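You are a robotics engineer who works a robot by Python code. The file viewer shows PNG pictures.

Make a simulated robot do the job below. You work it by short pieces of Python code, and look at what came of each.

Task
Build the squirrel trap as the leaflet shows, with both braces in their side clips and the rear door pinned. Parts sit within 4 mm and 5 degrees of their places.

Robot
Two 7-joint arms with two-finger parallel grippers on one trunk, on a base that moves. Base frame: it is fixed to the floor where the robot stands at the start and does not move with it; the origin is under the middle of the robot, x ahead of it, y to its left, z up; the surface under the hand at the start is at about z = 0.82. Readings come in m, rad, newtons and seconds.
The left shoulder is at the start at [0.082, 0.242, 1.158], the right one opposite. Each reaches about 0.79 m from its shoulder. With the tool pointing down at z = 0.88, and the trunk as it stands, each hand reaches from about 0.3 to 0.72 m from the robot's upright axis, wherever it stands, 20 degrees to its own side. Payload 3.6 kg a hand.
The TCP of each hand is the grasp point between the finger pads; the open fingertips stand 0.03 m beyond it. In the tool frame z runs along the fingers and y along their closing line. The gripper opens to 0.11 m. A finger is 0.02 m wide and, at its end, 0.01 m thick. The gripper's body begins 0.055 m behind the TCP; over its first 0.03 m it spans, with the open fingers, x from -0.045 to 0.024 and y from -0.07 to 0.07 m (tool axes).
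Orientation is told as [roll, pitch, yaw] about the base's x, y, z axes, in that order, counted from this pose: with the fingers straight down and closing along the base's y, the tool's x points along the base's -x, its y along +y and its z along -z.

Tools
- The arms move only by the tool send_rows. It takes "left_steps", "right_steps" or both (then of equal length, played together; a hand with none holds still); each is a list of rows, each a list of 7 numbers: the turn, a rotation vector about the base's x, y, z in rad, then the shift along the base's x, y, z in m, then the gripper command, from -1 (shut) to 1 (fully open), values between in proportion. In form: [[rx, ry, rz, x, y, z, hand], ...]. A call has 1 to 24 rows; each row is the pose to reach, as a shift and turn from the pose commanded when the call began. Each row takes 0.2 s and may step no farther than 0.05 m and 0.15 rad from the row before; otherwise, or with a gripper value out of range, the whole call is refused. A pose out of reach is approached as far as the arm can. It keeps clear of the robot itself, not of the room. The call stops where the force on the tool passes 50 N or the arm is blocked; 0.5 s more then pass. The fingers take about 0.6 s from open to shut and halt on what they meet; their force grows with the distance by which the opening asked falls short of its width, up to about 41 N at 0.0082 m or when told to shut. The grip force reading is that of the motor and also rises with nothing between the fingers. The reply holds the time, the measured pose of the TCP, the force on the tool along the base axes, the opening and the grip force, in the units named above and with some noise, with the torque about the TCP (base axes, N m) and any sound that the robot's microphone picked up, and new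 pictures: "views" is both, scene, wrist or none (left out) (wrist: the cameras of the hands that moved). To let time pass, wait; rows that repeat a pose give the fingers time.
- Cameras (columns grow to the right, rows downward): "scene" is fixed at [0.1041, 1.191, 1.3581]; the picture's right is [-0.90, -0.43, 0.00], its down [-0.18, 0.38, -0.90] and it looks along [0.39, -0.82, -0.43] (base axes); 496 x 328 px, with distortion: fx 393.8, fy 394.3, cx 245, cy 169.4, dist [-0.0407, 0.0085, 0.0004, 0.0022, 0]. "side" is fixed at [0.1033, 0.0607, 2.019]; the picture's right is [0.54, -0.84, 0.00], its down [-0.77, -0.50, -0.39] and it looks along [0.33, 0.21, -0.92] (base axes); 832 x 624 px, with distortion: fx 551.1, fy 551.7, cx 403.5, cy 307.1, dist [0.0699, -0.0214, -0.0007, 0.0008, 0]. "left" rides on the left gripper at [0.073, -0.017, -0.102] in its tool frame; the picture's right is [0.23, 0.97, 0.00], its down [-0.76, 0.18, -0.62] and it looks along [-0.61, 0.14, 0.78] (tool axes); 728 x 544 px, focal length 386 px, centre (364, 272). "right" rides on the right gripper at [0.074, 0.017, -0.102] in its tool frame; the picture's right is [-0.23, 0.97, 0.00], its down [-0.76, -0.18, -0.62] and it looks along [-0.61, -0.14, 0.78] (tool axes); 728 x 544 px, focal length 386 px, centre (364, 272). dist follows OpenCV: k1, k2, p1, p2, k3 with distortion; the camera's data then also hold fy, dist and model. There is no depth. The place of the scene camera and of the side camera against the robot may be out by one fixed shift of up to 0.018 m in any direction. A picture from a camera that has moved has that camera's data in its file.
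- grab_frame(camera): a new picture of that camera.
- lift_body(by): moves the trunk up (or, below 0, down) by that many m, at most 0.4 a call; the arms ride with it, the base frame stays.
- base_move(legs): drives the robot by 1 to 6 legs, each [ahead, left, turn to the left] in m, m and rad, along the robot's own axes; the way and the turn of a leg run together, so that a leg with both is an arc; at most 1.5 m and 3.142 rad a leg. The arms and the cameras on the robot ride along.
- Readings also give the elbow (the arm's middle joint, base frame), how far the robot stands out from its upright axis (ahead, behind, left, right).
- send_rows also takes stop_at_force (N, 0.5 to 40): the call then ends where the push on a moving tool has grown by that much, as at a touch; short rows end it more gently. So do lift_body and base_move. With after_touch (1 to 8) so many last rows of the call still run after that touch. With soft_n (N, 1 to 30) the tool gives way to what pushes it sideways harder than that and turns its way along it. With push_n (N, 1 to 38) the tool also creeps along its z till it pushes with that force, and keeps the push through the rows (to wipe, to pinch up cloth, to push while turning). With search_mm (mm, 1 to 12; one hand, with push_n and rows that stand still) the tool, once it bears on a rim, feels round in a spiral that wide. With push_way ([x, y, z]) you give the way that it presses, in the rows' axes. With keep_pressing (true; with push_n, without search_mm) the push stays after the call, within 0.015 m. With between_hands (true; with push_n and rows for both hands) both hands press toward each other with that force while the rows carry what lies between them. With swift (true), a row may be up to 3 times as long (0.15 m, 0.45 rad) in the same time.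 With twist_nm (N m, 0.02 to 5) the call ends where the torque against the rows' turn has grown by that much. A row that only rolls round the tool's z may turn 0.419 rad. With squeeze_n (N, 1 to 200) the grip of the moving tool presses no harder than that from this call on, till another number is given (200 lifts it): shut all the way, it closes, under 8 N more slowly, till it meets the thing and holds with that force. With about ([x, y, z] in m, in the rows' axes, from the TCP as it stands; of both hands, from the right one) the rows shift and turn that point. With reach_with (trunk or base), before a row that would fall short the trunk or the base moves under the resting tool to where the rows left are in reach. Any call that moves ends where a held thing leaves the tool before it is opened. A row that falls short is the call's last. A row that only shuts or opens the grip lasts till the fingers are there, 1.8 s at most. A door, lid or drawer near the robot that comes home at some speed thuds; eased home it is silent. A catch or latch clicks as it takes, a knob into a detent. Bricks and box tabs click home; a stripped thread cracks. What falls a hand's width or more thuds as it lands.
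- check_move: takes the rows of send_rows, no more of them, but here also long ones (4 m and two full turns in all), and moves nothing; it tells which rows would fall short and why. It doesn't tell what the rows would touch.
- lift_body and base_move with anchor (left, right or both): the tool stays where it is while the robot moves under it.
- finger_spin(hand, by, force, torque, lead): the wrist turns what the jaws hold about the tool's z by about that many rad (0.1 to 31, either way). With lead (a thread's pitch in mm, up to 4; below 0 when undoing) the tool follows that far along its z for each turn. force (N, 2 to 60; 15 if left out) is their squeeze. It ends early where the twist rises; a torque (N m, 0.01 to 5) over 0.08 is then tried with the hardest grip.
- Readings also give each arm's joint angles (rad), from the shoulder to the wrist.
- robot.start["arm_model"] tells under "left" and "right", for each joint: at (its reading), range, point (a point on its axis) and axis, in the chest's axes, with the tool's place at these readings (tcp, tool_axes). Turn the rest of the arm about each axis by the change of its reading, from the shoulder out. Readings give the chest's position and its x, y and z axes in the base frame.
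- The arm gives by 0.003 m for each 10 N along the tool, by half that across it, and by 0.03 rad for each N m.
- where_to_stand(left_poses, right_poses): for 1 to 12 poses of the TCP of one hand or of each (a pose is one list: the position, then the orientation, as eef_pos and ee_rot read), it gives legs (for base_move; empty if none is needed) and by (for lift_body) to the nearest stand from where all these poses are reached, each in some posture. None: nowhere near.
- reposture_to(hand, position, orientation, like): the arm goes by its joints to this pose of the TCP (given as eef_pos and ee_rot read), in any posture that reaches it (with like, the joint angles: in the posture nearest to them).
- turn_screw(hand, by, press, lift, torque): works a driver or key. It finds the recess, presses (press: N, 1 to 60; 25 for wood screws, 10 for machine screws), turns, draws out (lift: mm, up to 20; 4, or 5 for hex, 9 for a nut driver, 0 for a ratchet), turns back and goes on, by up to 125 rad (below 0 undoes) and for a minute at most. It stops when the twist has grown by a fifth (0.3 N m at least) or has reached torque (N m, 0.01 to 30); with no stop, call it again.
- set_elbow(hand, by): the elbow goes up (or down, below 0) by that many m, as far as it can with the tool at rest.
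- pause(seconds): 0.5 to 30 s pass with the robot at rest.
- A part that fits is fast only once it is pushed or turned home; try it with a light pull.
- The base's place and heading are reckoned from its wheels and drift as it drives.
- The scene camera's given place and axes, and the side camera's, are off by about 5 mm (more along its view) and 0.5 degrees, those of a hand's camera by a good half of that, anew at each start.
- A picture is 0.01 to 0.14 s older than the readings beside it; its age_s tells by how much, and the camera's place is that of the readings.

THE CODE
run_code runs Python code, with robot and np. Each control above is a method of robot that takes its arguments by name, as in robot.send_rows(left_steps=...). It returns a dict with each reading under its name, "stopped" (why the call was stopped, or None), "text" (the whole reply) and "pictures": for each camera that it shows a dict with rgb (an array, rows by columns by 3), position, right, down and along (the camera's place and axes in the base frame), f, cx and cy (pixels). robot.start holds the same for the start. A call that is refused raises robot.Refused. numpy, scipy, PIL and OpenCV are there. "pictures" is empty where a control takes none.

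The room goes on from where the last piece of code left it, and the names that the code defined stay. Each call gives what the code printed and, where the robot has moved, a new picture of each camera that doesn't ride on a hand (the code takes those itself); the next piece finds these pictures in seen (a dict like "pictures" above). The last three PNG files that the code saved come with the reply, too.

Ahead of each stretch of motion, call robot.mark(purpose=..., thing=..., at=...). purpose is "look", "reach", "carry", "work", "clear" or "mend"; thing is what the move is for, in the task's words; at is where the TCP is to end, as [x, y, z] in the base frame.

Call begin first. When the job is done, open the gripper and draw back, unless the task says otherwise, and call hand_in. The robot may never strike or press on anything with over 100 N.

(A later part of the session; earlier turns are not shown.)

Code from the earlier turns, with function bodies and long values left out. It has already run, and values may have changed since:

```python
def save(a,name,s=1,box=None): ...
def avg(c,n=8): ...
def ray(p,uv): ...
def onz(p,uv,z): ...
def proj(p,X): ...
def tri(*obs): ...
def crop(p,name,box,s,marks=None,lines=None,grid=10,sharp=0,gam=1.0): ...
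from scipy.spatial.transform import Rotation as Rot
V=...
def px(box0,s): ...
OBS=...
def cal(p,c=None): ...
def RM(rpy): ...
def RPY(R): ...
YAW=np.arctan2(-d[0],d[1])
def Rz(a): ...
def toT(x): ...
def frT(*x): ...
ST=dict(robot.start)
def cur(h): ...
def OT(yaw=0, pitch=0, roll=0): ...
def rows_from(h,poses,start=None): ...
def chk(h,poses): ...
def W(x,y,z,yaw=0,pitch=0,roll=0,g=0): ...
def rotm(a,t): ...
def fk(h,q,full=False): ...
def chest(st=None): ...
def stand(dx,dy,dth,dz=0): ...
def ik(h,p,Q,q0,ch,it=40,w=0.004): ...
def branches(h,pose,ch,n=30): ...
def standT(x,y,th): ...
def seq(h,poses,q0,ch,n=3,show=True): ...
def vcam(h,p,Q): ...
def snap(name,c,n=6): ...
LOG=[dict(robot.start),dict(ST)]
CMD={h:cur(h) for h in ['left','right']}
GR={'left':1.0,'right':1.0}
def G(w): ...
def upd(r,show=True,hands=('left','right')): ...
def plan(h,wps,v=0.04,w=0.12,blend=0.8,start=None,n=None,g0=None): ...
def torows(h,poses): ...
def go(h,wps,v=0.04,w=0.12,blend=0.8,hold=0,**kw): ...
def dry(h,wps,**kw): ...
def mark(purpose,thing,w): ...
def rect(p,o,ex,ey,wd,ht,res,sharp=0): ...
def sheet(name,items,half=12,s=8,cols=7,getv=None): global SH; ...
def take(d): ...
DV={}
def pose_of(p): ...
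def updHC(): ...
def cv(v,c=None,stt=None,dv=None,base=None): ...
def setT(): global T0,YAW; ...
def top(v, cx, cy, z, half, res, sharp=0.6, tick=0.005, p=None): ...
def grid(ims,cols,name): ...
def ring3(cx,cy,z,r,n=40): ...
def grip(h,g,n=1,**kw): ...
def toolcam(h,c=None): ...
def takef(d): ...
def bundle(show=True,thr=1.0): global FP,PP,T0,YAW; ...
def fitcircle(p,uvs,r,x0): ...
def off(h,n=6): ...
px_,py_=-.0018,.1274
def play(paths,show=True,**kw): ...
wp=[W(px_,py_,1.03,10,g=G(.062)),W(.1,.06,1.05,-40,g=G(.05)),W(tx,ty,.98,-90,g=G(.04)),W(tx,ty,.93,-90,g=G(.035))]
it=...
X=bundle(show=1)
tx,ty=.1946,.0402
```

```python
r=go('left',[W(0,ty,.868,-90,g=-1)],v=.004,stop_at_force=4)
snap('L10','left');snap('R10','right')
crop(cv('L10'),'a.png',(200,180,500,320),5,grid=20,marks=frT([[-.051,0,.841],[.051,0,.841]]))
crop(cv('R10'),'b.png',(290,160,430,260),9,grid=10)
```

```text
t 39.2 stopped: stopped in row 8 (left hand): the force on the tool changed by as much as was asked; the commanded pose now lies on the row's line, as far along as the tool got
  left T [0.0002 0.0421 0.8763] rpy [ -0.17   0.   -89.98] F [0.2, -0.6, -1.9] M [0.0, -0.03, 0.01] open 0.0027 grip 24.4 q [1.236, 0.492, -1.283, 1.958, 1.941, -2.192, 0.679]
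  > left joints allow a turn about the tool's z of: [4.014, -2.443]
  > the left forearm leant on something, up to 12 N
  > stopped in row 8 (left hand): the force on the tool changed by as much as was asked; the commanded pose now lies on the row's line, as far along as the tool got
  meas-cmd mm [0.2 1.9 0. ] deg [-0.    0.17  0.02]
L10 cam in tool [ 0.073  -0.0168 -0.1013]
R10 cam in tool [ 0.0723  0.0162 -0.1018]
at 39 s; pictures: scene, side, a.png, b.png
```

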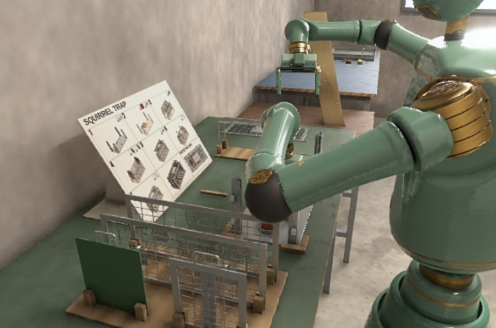

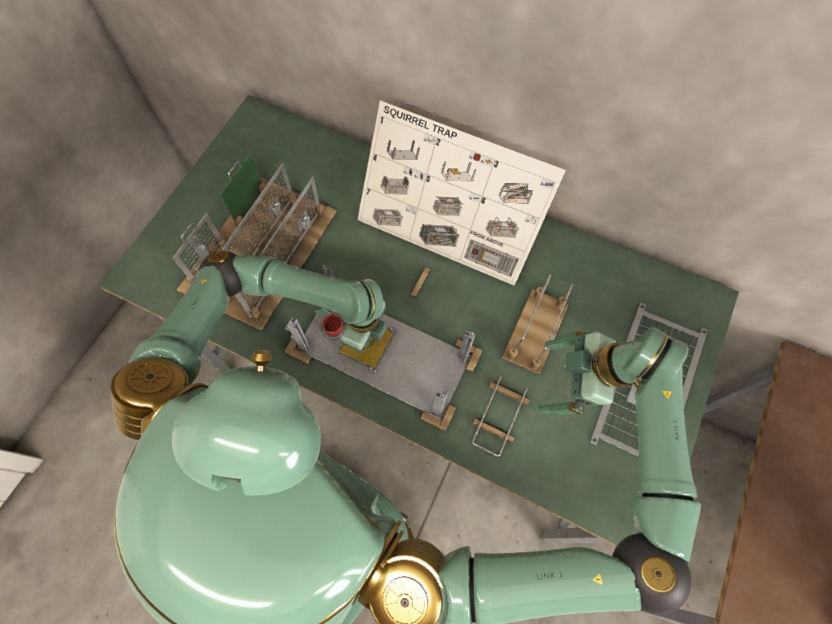

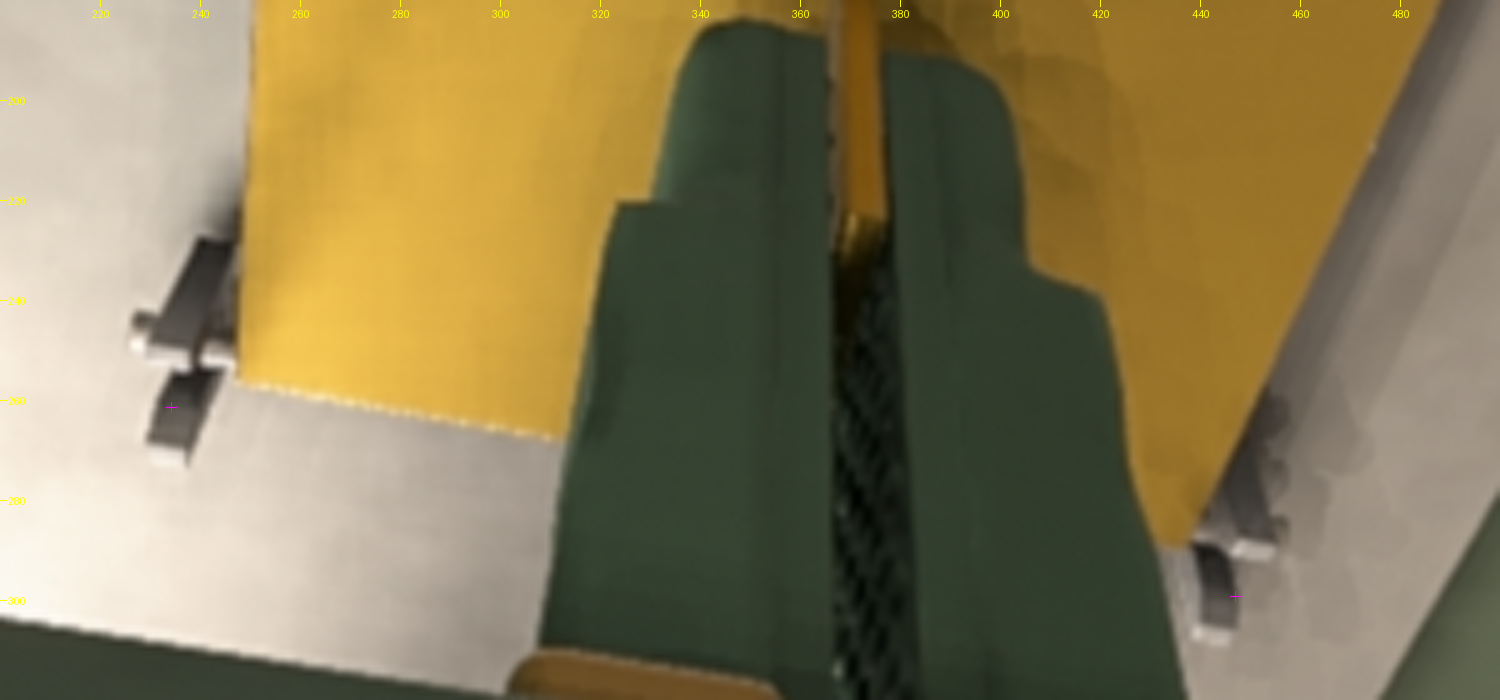

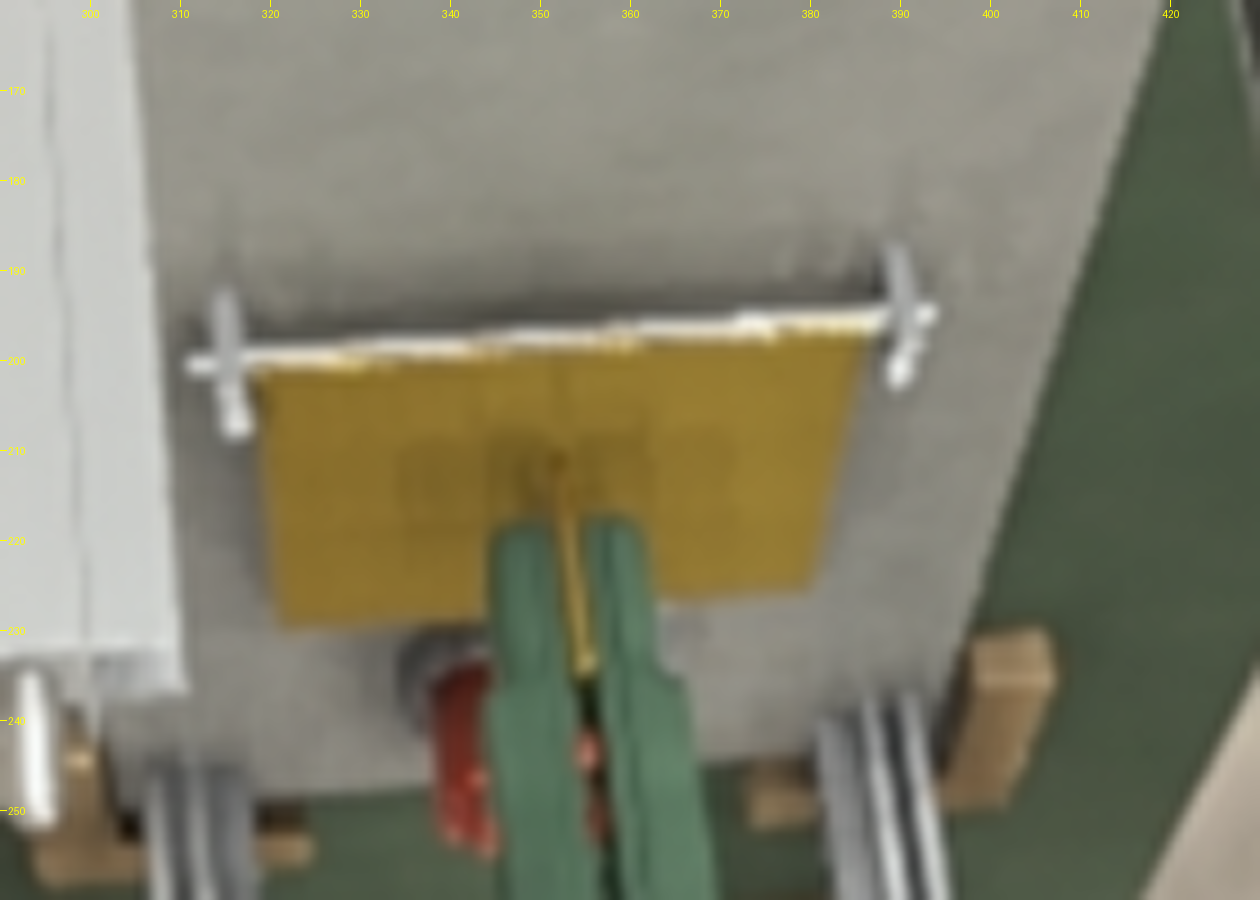

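```python
for l in LOG[-8:]: print(l['time_s'],toT(l['left_eef_pos']),'elbow',toT(l['left_elbow']))
snap('S10','side');snap('C10','scene')
ims=[np.array(crop(V[v],None,b,s,grid=0)) for v,b,s in [('C1',(60,150,320,328),3),('C10',(60,150,320,328),3),('S1',(160,140,380,340),3),('S10',(160,140,380,340),3)]]
grid(ims,2,'a.png')
```

```text
24.1 [-0.0016  0.1292  0.8834] elbow [-0.0657  0.4071  1.1168]
26.1 [-0.0022  0.1274  0.8661] elbow [-0.0655  0.4092  1.107 ]
26.7 [-0.0016  0.1271  0.867 ] elbow [-0.0655  0.4092  1.107 ]
32.2 [0.1958 0.0404 0.9304] elbow [-0.0188  0.2307  1.0834]
33.7 [0.1952 0.0401 0.8722] elbow [-0.0258  0.2318  1.0516]
34.7 [0.1951 0.0406 0.8721] elbow [-0.0258  0.2318  1.0516]
37.2 [-0.0003  0.0401  0.892 ] elbow [-0.0429  0.3257  1.0409]
39.2 [0.0002 0.0421 0.8763] elbow [-0.0534  0.3247  1.0231]
at 39 s; pictures: a.png
```

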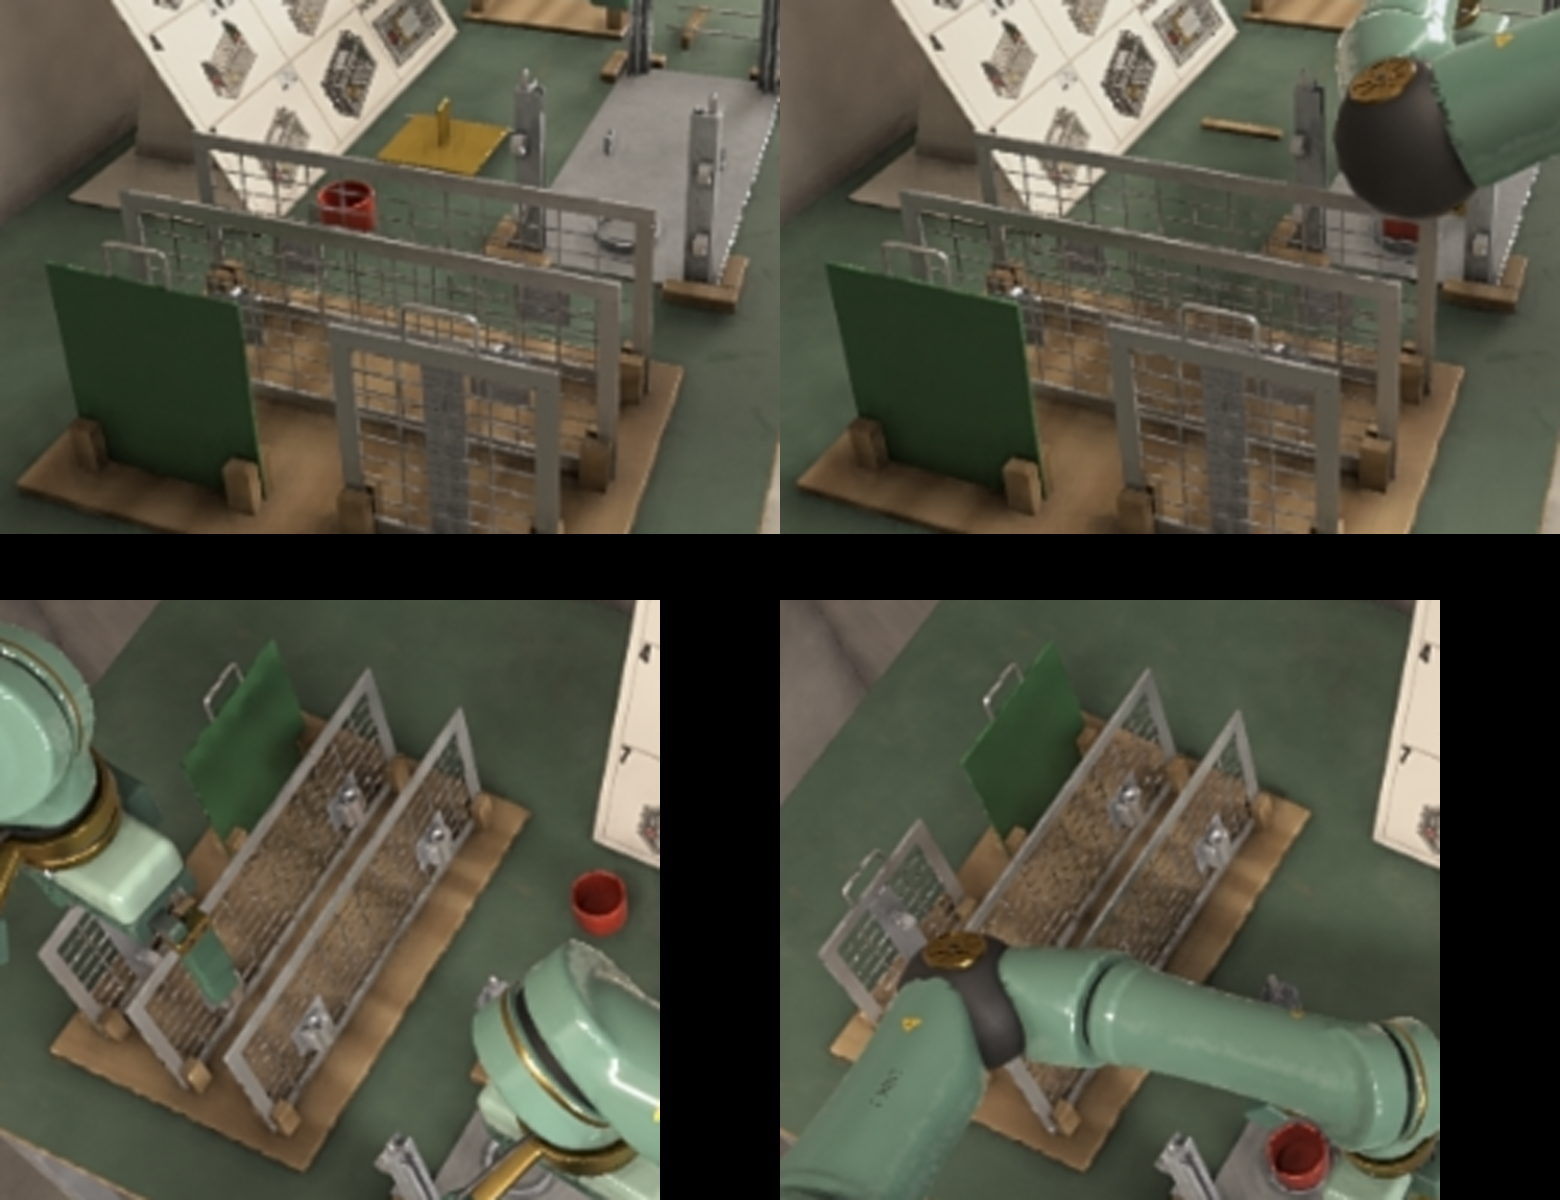

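```python
robot.mark(purpose='mend',thing='elbow clear of the side panel',at=[float(x) for x in cur('left')[0]])
r=upd(robot.set_elbow(hand='left',by=0.13),hands=('left',)); print('elbow',toT(ST['left_elbow']))
```

```text
t 40.6 stopped: None
  left T [-0.0013  0.04    0.8759] rpy [ -0.29   0.   -89.98] F [0.0, -0.6, -2.5] M [-0.02, -0.03, 0.02] open 0.0027 grip 24.7 q [1.756, 0.485, -1.887, 1.962, 1.906, -1.518, 0.48]
  > the left forearm leant on something, up to 8 N
elbow [-0.0185  0.3173  1.1525]
at 41 s; pictures: scene, side
```

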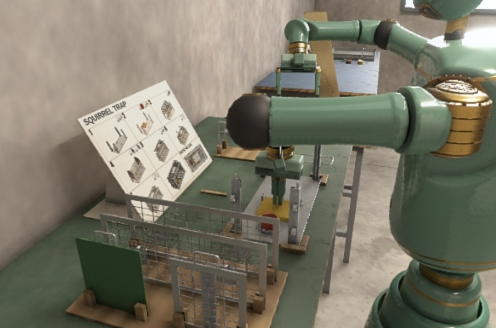

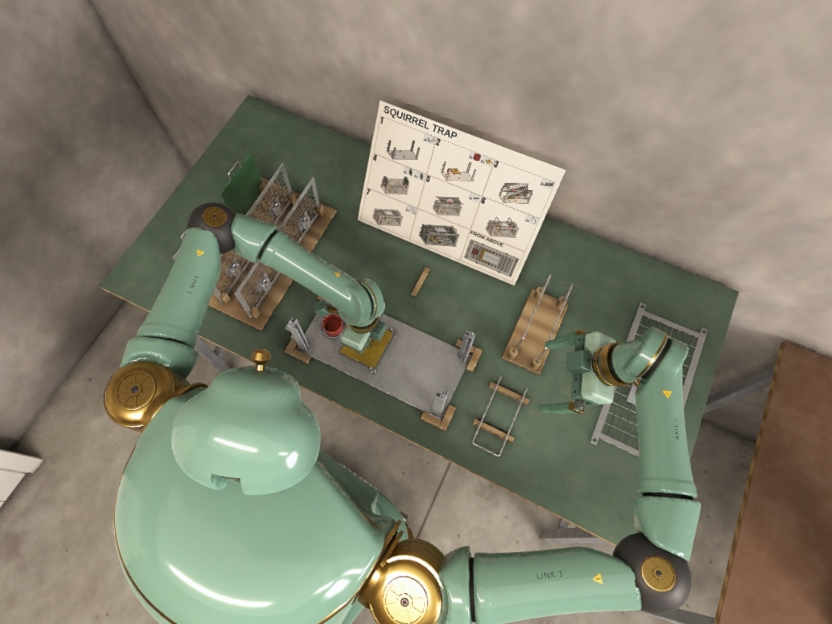

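```python
mark('carry','treadle',W(0,ty,.875))
r=go('left',[W(0,ty,.8705,-90,g=-1)],v=.003,stop_at_force=4)
print('elbow',toT(ST['left_elbow']))
snap('L11','left');snap('R11','right')
crop(cv('L11'),'a.png',(200,180,500,320),5,grid=20,marks=frT([[-.051,0,.841],[.051,0,.841]]))
# panel ends, for the next grasp
snap('S11','side');snap('C11','scene')
pts={'p1Nb':frT(-.0622,.3078,.8275),'p1N':X['p1N'],'p1F':X['p1F'],'p2N':frT(-.0622,.389,.967),'p2F':X['p2F']}
it=[(v,n,pts[n]) for v in ['S1','S11','C1','C11'] for n in ['p1N','p1F','p2N','p2F']]
sheet('b.png',it,cols=4,half=10,s=10,getv=cv)
```

```text
t 41.7 stopped: stopped in row 3 (left hand): the force on the tool changed by as much as was asked; the commanded pose now lies on the row's line, as far along as the tool got
  left T [-0.0011  0.0399  0.8759] rpy [ -0.29   0.   -89.98] F [-0.6, -0.8, -1.8] M [0.04, 0.01, 0.03] open 0.0027 grip 25.1 q [1.754, 0.485, -1.885, 1.96, 1.906, -1.522, 0.478]
  > left joints allow a turn about the tool's z of: [3.665, -2.793]
  > stopped in row 3 (left hand): the force on the tool changed by as much as was asked; the commanded pose now lies on the row's line, as far along as the tool got
  meas-cmd mm [-1.1 -0.3  0. ] deg [-0.    0.29  0.02]
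elbow [-0.0185  0.3173  1.1525]
L11 cam in tool [ 0.075  -0.0156 -0.1018]
R11 cam in tool [ 0.0722  0.0151 -0.1008]
at 42 s; pictures: scene, side, a.png, b.png
```

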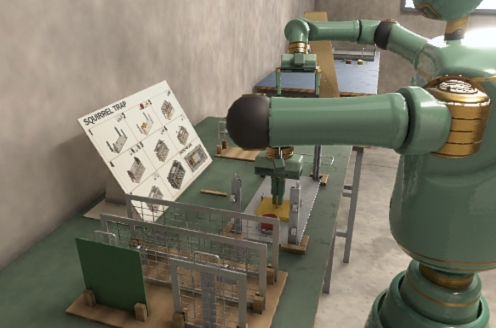

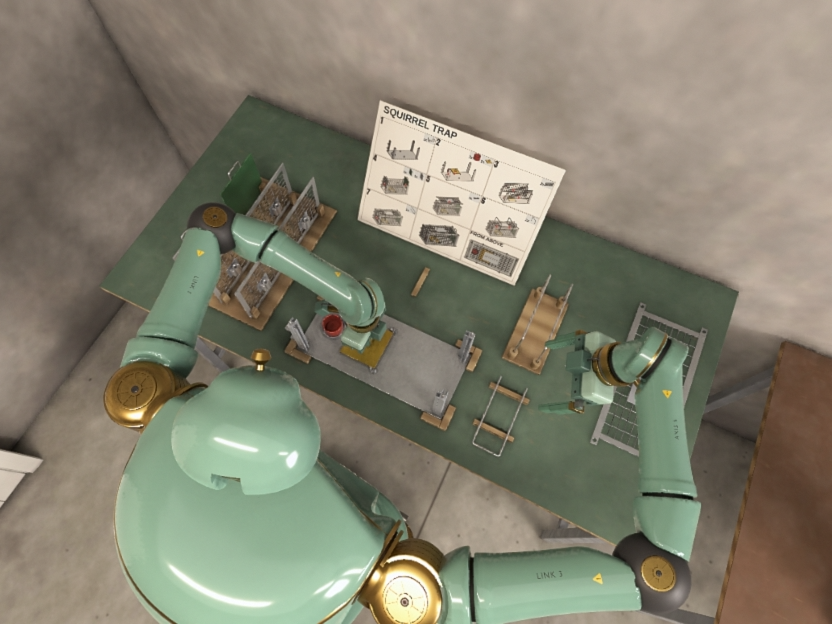

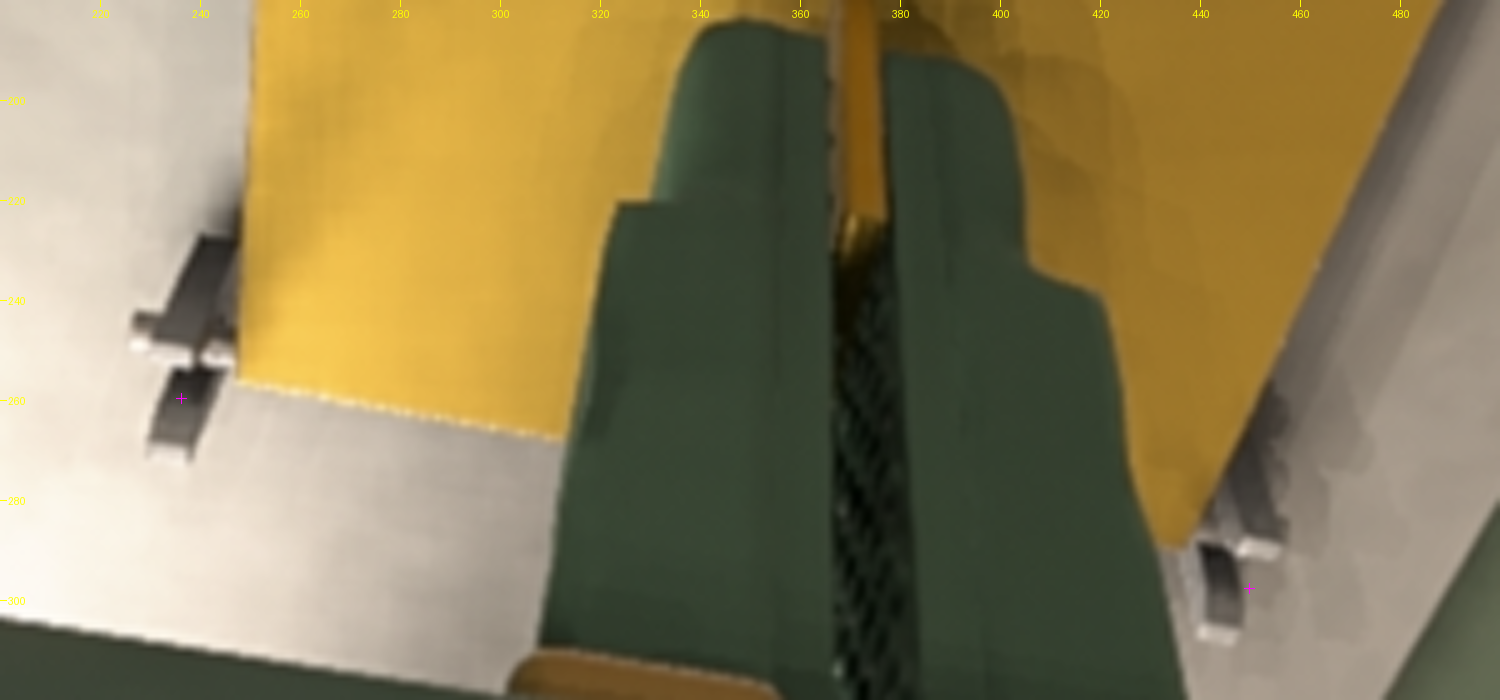

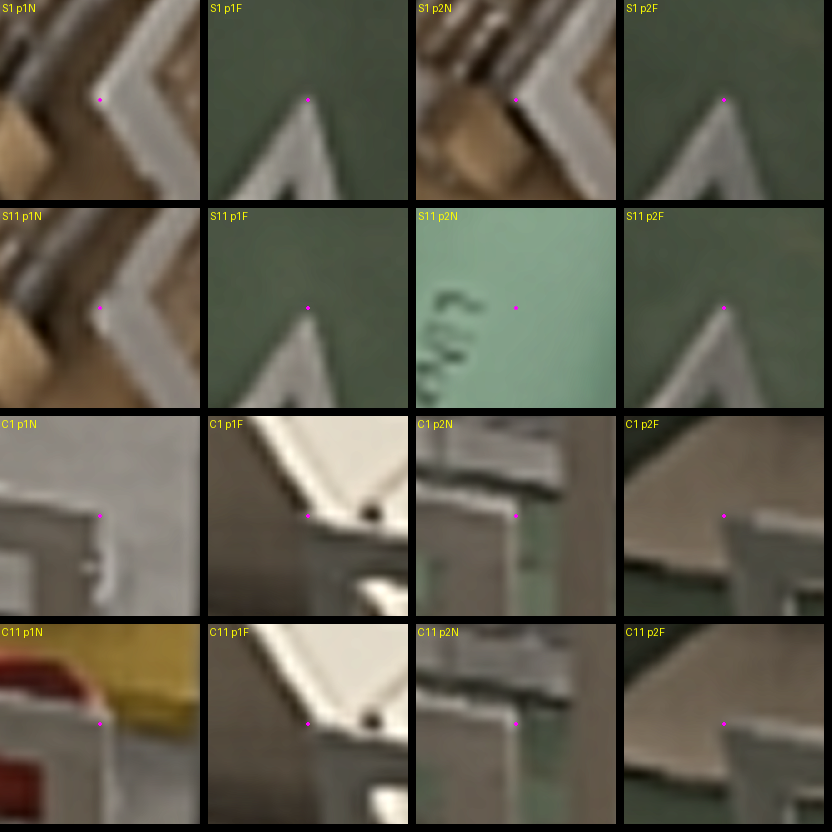

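```python
mark('clear','treadle',W(0,ty,1.03))
r=grip('left',G(.025),squeeze_n=200)
wp=[W(0,ty,1.0,-90,g=G(.025)),W(.02,.12,1.09,-120,g=G(.05)),W(.07,.303,1.12,-180,g=G(.07))]
dry('left',wp)
mark('reach','first side panel',W(.1,.308,.975))
r=go('left',wp,w=.13);print('elbow',toT(ST['left_elbow']))
snap('L12','left')
def box(x0,x1,y,z0,z1): return frT([[x0,y,z0],[x1,y,z0],[x1,y,z1],[x0,y,z1],[x0,y,z0]])
crop(cv('L12'),'a.png',(0,0,728,400),2,grid=20)
pts={'p1N':frT(-.0625,.3078,.967),'p2N':frT(-.0625,.389,.967),'p2Nb':frT(-.0625,.389,.827)}
it=[('L12',n,pts[n]) for n in pts]+[('L12',n,X[n]) for n in ['rdN','rdF','rackN','pegRN','RNo','RNd','blkRN','pegRF']]
sheet('b.png',it,getv=cv)
```

```text
t 42.2 stopped: None
  left T [-0.0002  0.0413  0.8765] rpy [ -0.29   0.   -89.98] F [0.2, 0.1, 0.3] M [-0.01, 0.01, 0.02] open 0.0247 grip 0.0 q [1.752, 0.483, -1.885, 1.957, 1.906, -1.52, 0.476]
  > left joints allow a turn about the tool's z of: [3.665, -2.793]
  meas-cmd mm [-0.2  1.1  0.6] deg [-0.    0.29  0.02]
18 rows; every row is in reach
t 46.6 stopped: None
  left T [0.0697 0.3044 1.1179] rpy [ -0.23   0.11 179.95] F [-0.6, 0.4, -0.9] M [0.0, -0.02, 0.02] open 0.07 grip 0.1 q [2.011, 1.122, -1.44, 1.777, 2.726, -2.464, -1.372]
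  > left joints allow a turn about the tool's z of: [1.745, -4.887]
  meas-cmd mm [-0.3  1.4 -2.1] deg [ 0.23 -0.11 -0.05]
elbow [-0.1368  0.4783  1.2065]
L12 cam in tool [ 0.0741 -0.017  -0.103 ]
at 47 s; pictures: scene, side, a.png, b.png
```

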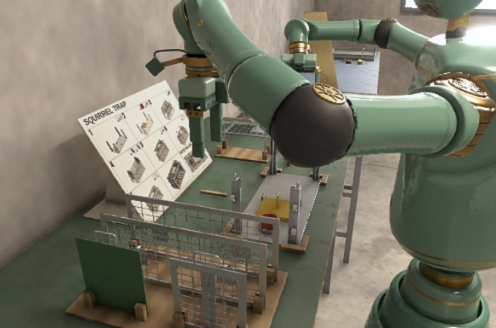

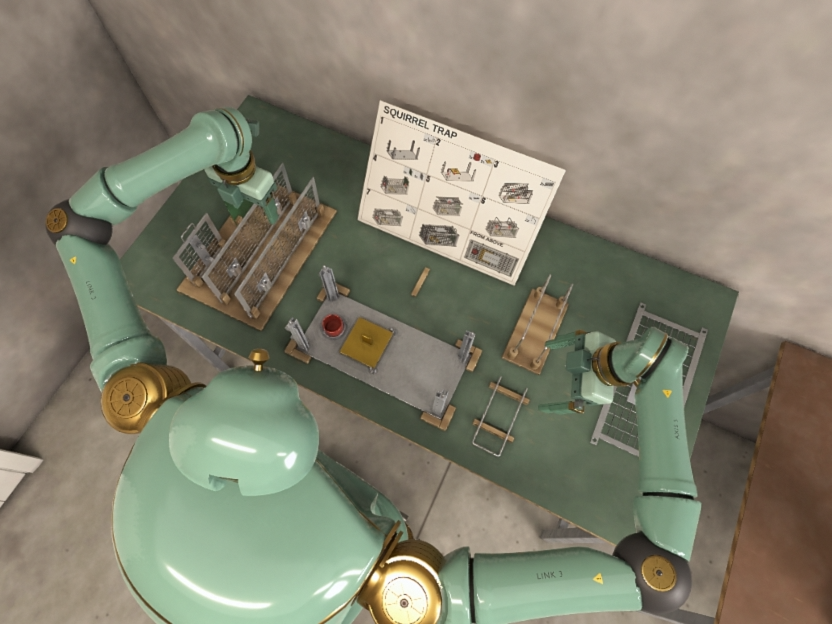

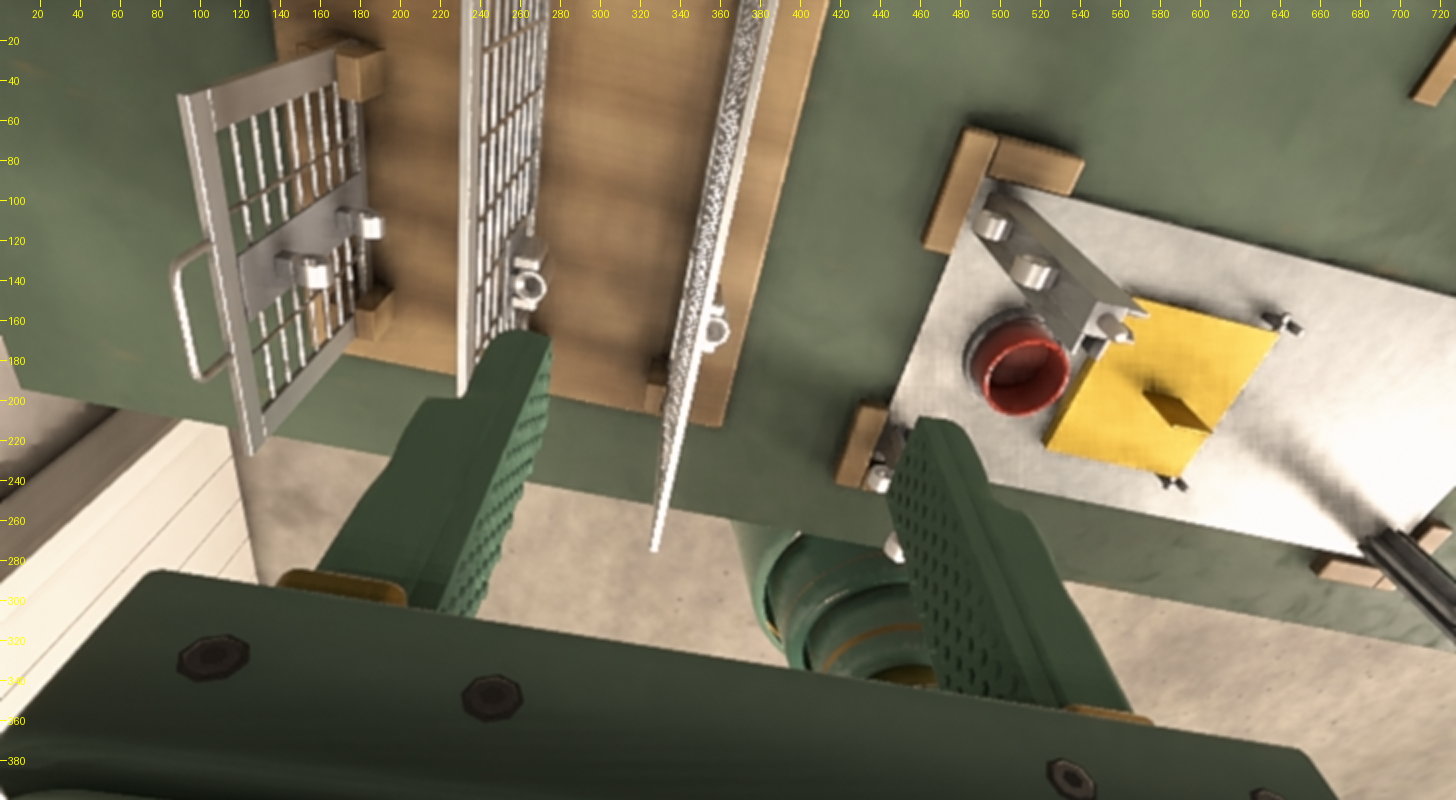

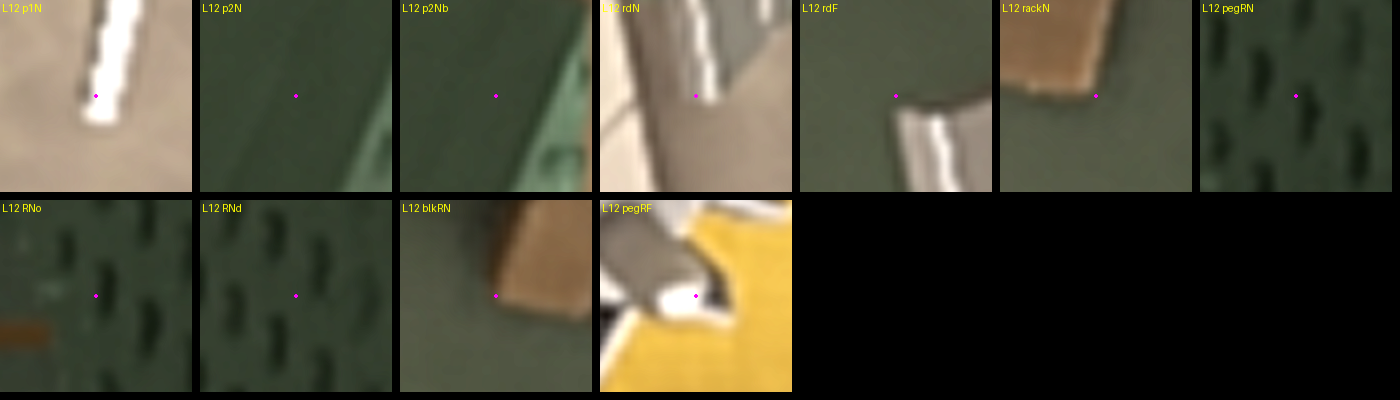

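```python
take({('L12','rdN'):(701,104),('L12','rdF'):(915,110),('L12','rackN'):(1092,94),('L12','blkRN'):(497,302),('L12','pegRF'):(687,300)})
q,cx,cy,s=SH[('L12','p1N')]; OBS['p1N2']={'L12':(q[0]+(100-cx)/s,q[1]+(124-cy)/s)}
E={'eRFlo':frT(.07,.183,.862),'eRFhi':frT(.07,.183,.922),'eRNlo':frT(-.07,.183,.862),'eRNhi':frT(-.07,.183,.922),'RFo':frT(.0757,.1755,.966),'RFd':X['RFd'],'p2N':frT(-.0625,.389,.967),'c1N':frT(.01,.298,.905),'c2N':frT(.01,.38,.905),'c1F':frT(.19,.298,.905),'c2F':frT(.19,.38,.905)}
it=[('L12',n) for n in ['RFo','RFd','eRFlo','eRFhi','eRNlo','c1N','c2N']]+[('L1',n) for n in ['p2N','eRNlo','eRNhi','eRFlo','c1N','c2N','c1F']]+[('L5',n) for n in ['c1N','c2N']]+[('L2',n) for n in ['c1F']]+[('L0',n) for n in ['c1N','eRFlo','eRFhi','eRNhi']]
sheet('a.png',[(v,n,E[n]) for v,n in it],half=16,s=6,getv=cv)
crop(cv('L12'),'b.png',(450,70,650,260),6,grid=10,sharp=.5)
```

```text
at 47 s; pictures: a.png, b.png
```

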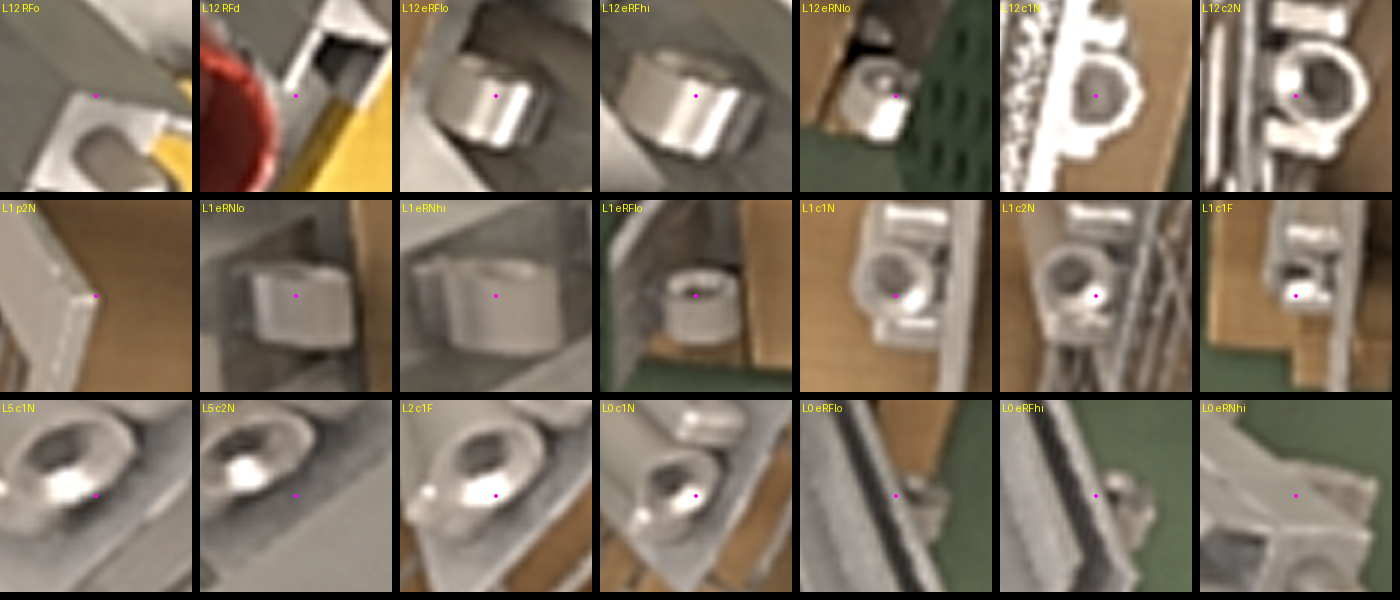

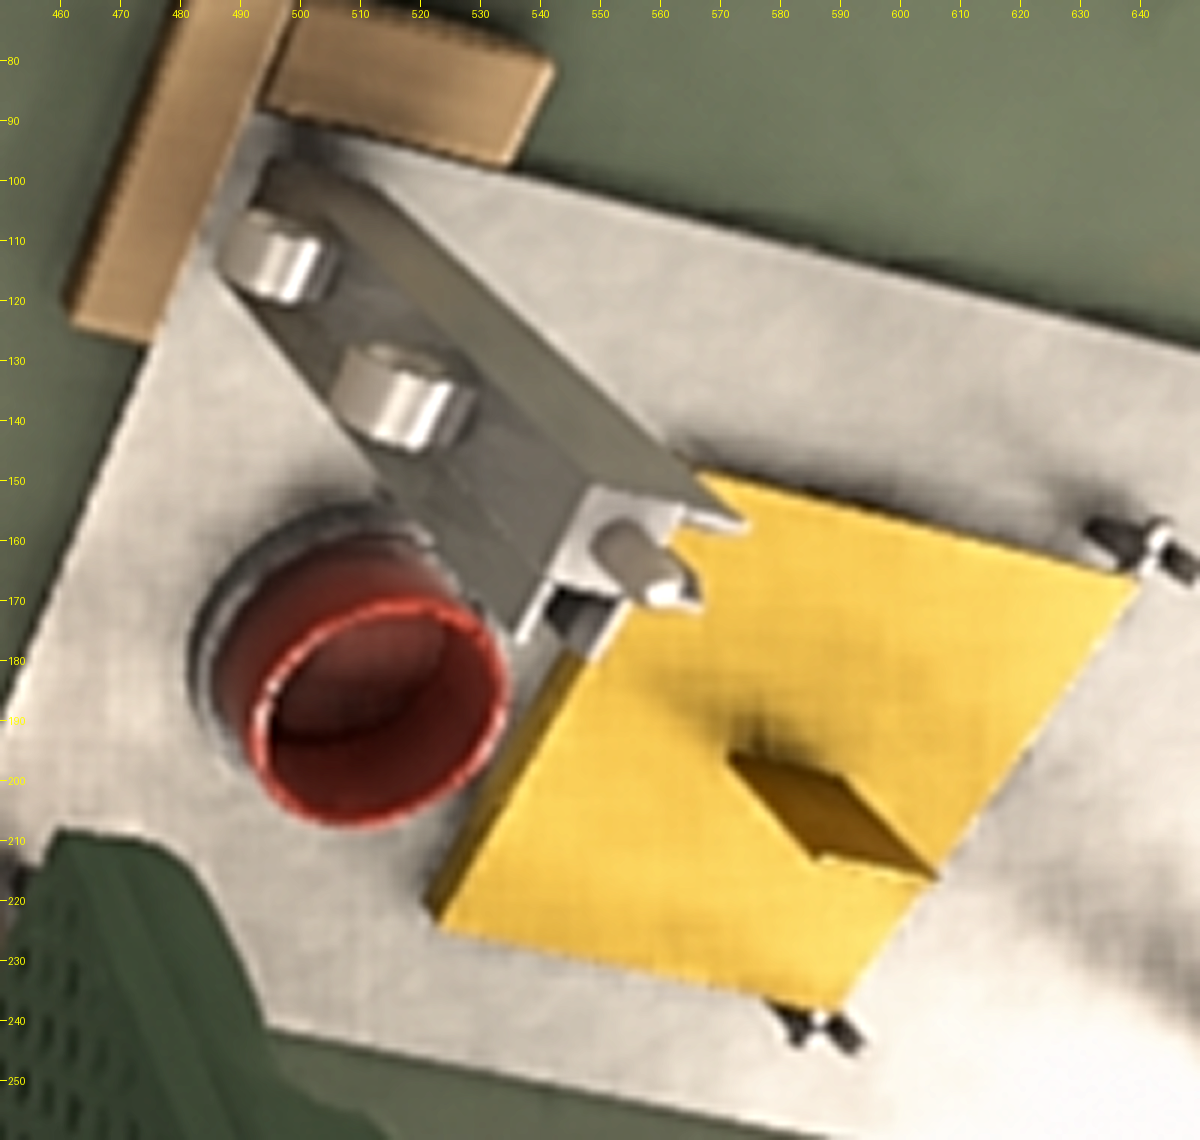

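```python
take({('L12','RFo'):(80,91),('L12','RFd'):(283,94),('L12','eRFlo'):(487,101),('L12','eRFhi'):(683,104),('L12','c2N'):(1321,89),
('L1','p2N'):(87,298),('L1','eRNlo'):(309,307),('L1','eRNhi'):(511,308),('L1','eRFlo'):(701,307),('L1','c1N'):(896,288),('L1','c2N'):(1080,283),('L1','c1F'):(1303,289),
('L5','c1N'):(73,466),('L5','c2N'):(254,454),('L2','c1F'):(490,466),('L0','c1N'):(682,488),('L12','eRNlo'):(872,100)})
q,cx,cy,s=SH[('L12','c1N')]; c1N2=(q[0]+(1102-cx)/s,q[1]+(95-cy)/s)
X=bundle(show=1)
for n in ['p1N','p1F','c1N','c1F','c2N','p2F','rdN','rdF','gdN','gdF','eRFlo','eRNlo']: print(n,toT(X[n]))
L=cv('L12')
print('p1N now',toT(onz(L,OBS['p1N2']['L12'],.9668)),'c1N now',toT(onz(L,c1N2,X['c1N'][2])))
print('p2N',toT(onz(cv('L1'),OBS['p2N']['L1'],.9668)))
print('top bar',toT(onz(L,(385,0),.9668)),toT(onz(L,(356,135),.9668)))
print(DV['L12']*1000, off('left',5))
crop(L,'a.png',(290,0,430,290),4,grid=10,lines=[box(-.065,.26,.3075,.827,.9668)])
```

```text
left [-0.9  1.3 -2.4 -0.1 -0.8  2.6] +- [0.2 0.4 0.6 1.2 1.1 0.9]
right [ 1.6 -1.  -2.  -1.5 -1.5  0.4] +- [0.2 0.4 0.6 1.2 1.2 1. ]
side [ 7.2 14.9  0.9  3.8 -7.  -2.7] +- [4.2 4.  1.9 3.1 3.3 1.2]
scene [11.5  1.5  5.9  2.5  4.8  7.6] +- [1.5 1.7 1.8 1.7 1.5 2.3]
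T0 [0.3984 0.3074 0.    ] yaw 6.924 +- [0.27 0.29 0.92] PP [0.0701 0.17   0.9786 0.0758 0.1756 0.0559 0.9658] FP [0.0096 0.0304 0.002 ]
{0: array([0.3, 0.8, 0.3])} 
tabR [0.1948 0.0289 0.8703] +- [0.4 0.4 0.8] {'S': [1.3, 0.6]}
br1N [ 0.119  -0.2654  0.9422] +- [0.5 0.5 0.7] {'R2': [-1.1, 0.6]}
p1N [-0.0623  0.3074  0.9665] +- [0.4 0.5 0.9] {'L0': [0.1, 1.4], 'C': [0.6, 1.1]}
c1F [0.1903 0.2986 0.8995] +- [0.7 0.8 1.4] {'L1': [-0.3, -1.4]}
pegFN [-0.0701 -0.17    0.9786] +- [] {'R0': [1.8, 0.9]}
pegRN [-0.0701  0.17    0.9786] +- [] {'R1': [-0.4, 1.1], 'L5': [-0.1, -1.1]}
pegFF [ 0.0701 -0.17    0.9786] +- [] {'L0': [-0.5, 1.8]}
p1N [-0.0623  0.3074  0.9665]
p1F [0.263  0.3073 0.9685]
c1N [0.0102 0.2978 0.9005]
c1F [0.1903 0.2986 0.8995]
c2N [0.0098 0.3774 0.9   ]
p2F [0.2637 0.3888 0.9679]
rdN [-0.0527  0.4672  0.9689]
rdF [0.0728 0.4678 0.9684]
gdN [0.1272 0.4677 0.9689]
gdF [0.2537 0.4686 0.9679]
eRFlo [0.0701 0.1847 0.8658]
eRNlo [-0.0696  0.1866  0.866 ]
p1N now [-0.0665  0.3062  0.9668] c1N now [0.0086 0.2962 0.9005]
p2N [-0.0621  0.3878  0.9668]
top bar [0.1323 0.3075 0.9668] [0.0571 0.3074 0.9668]
[ 0.2524 -0.2011  0.6528 -0.5301  0.1111  0.2243] [ 0.0001  0.0005 -0.0002]
at 47 s; pictures: a.png
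```

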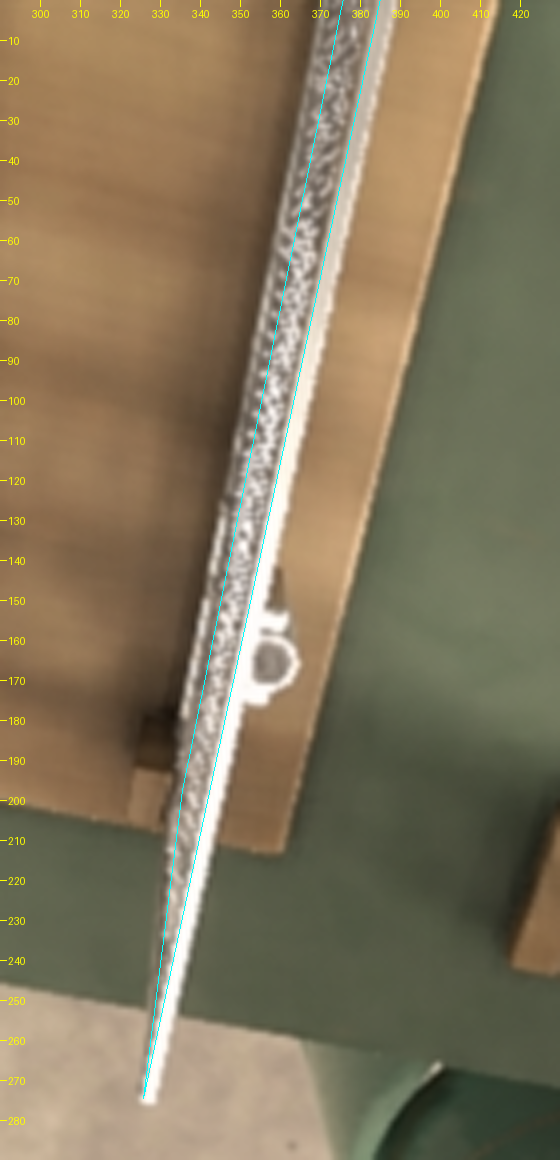

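```python
gx,gy=.0984,.3088
r=go('left',[W(gx,gy-.001,1.03,-180,g=G(.04)),W(gx,gy,.972,-180,g=G(.03))],v=.03)
print('elbow',toT(ST['left_elbow']))
r=grip('left',-1)
snap('L13','left')
crop(cv('L13'),'a.png',(200,0,560,340),3,grid=20)
wp=[W(gx,gy,1.142,-180,g=-1),W(.085,.16,1.145,-135,g=-1),W(.07,0,1.142,-90,g=-1),W(.07,0,1.12,-90,g=-1)]
dry('left',wp)
```

```text
t 48.9 stopped: None
  left T [0.0974 0.3097 0.9699] rpy [ -0.11  -0.11 179.87] F [-0.2, 0.2, -1.1] M [-0.04, -0.01, 0.0] open 0.0297 grip 0.0 q [1.525, 1.129, -1.295, 1.766, 2.189, -2.054, -1.714]
  > left joints allow a turn about the tool's z of: [1.745, -4.887]
  meas-cmd mm [-1.   0.9 -2.1] deg [ 0.11  0.11 -0.13]
elbow [-0.1361  0.4821  1.1352]
t 49.4 stopped: None
  left T [0.0978 0.3097 0.9704] rpy [ -0.11  -0.11 179.93] F [1.8, 1.8, 2.6] M [0.08, 0.12, 0.06] open 0.0025 grip 40.8 q [1.527, 1.129, -1.297, 1.765, 2.19, -2.058, -1.712]
  > left joints allow a turn about the tool's z of: [1.745, -4.887]
  meas-cmd mm [-0.6  0.9 -1.6] deg [ 0.11  0.11 -0.07]
L13 cam in tool [ 0.0736 -0.0166 -0.1028]
20 rows; every row is in reach
at 49 s; pictures: scene, side, a.png
```

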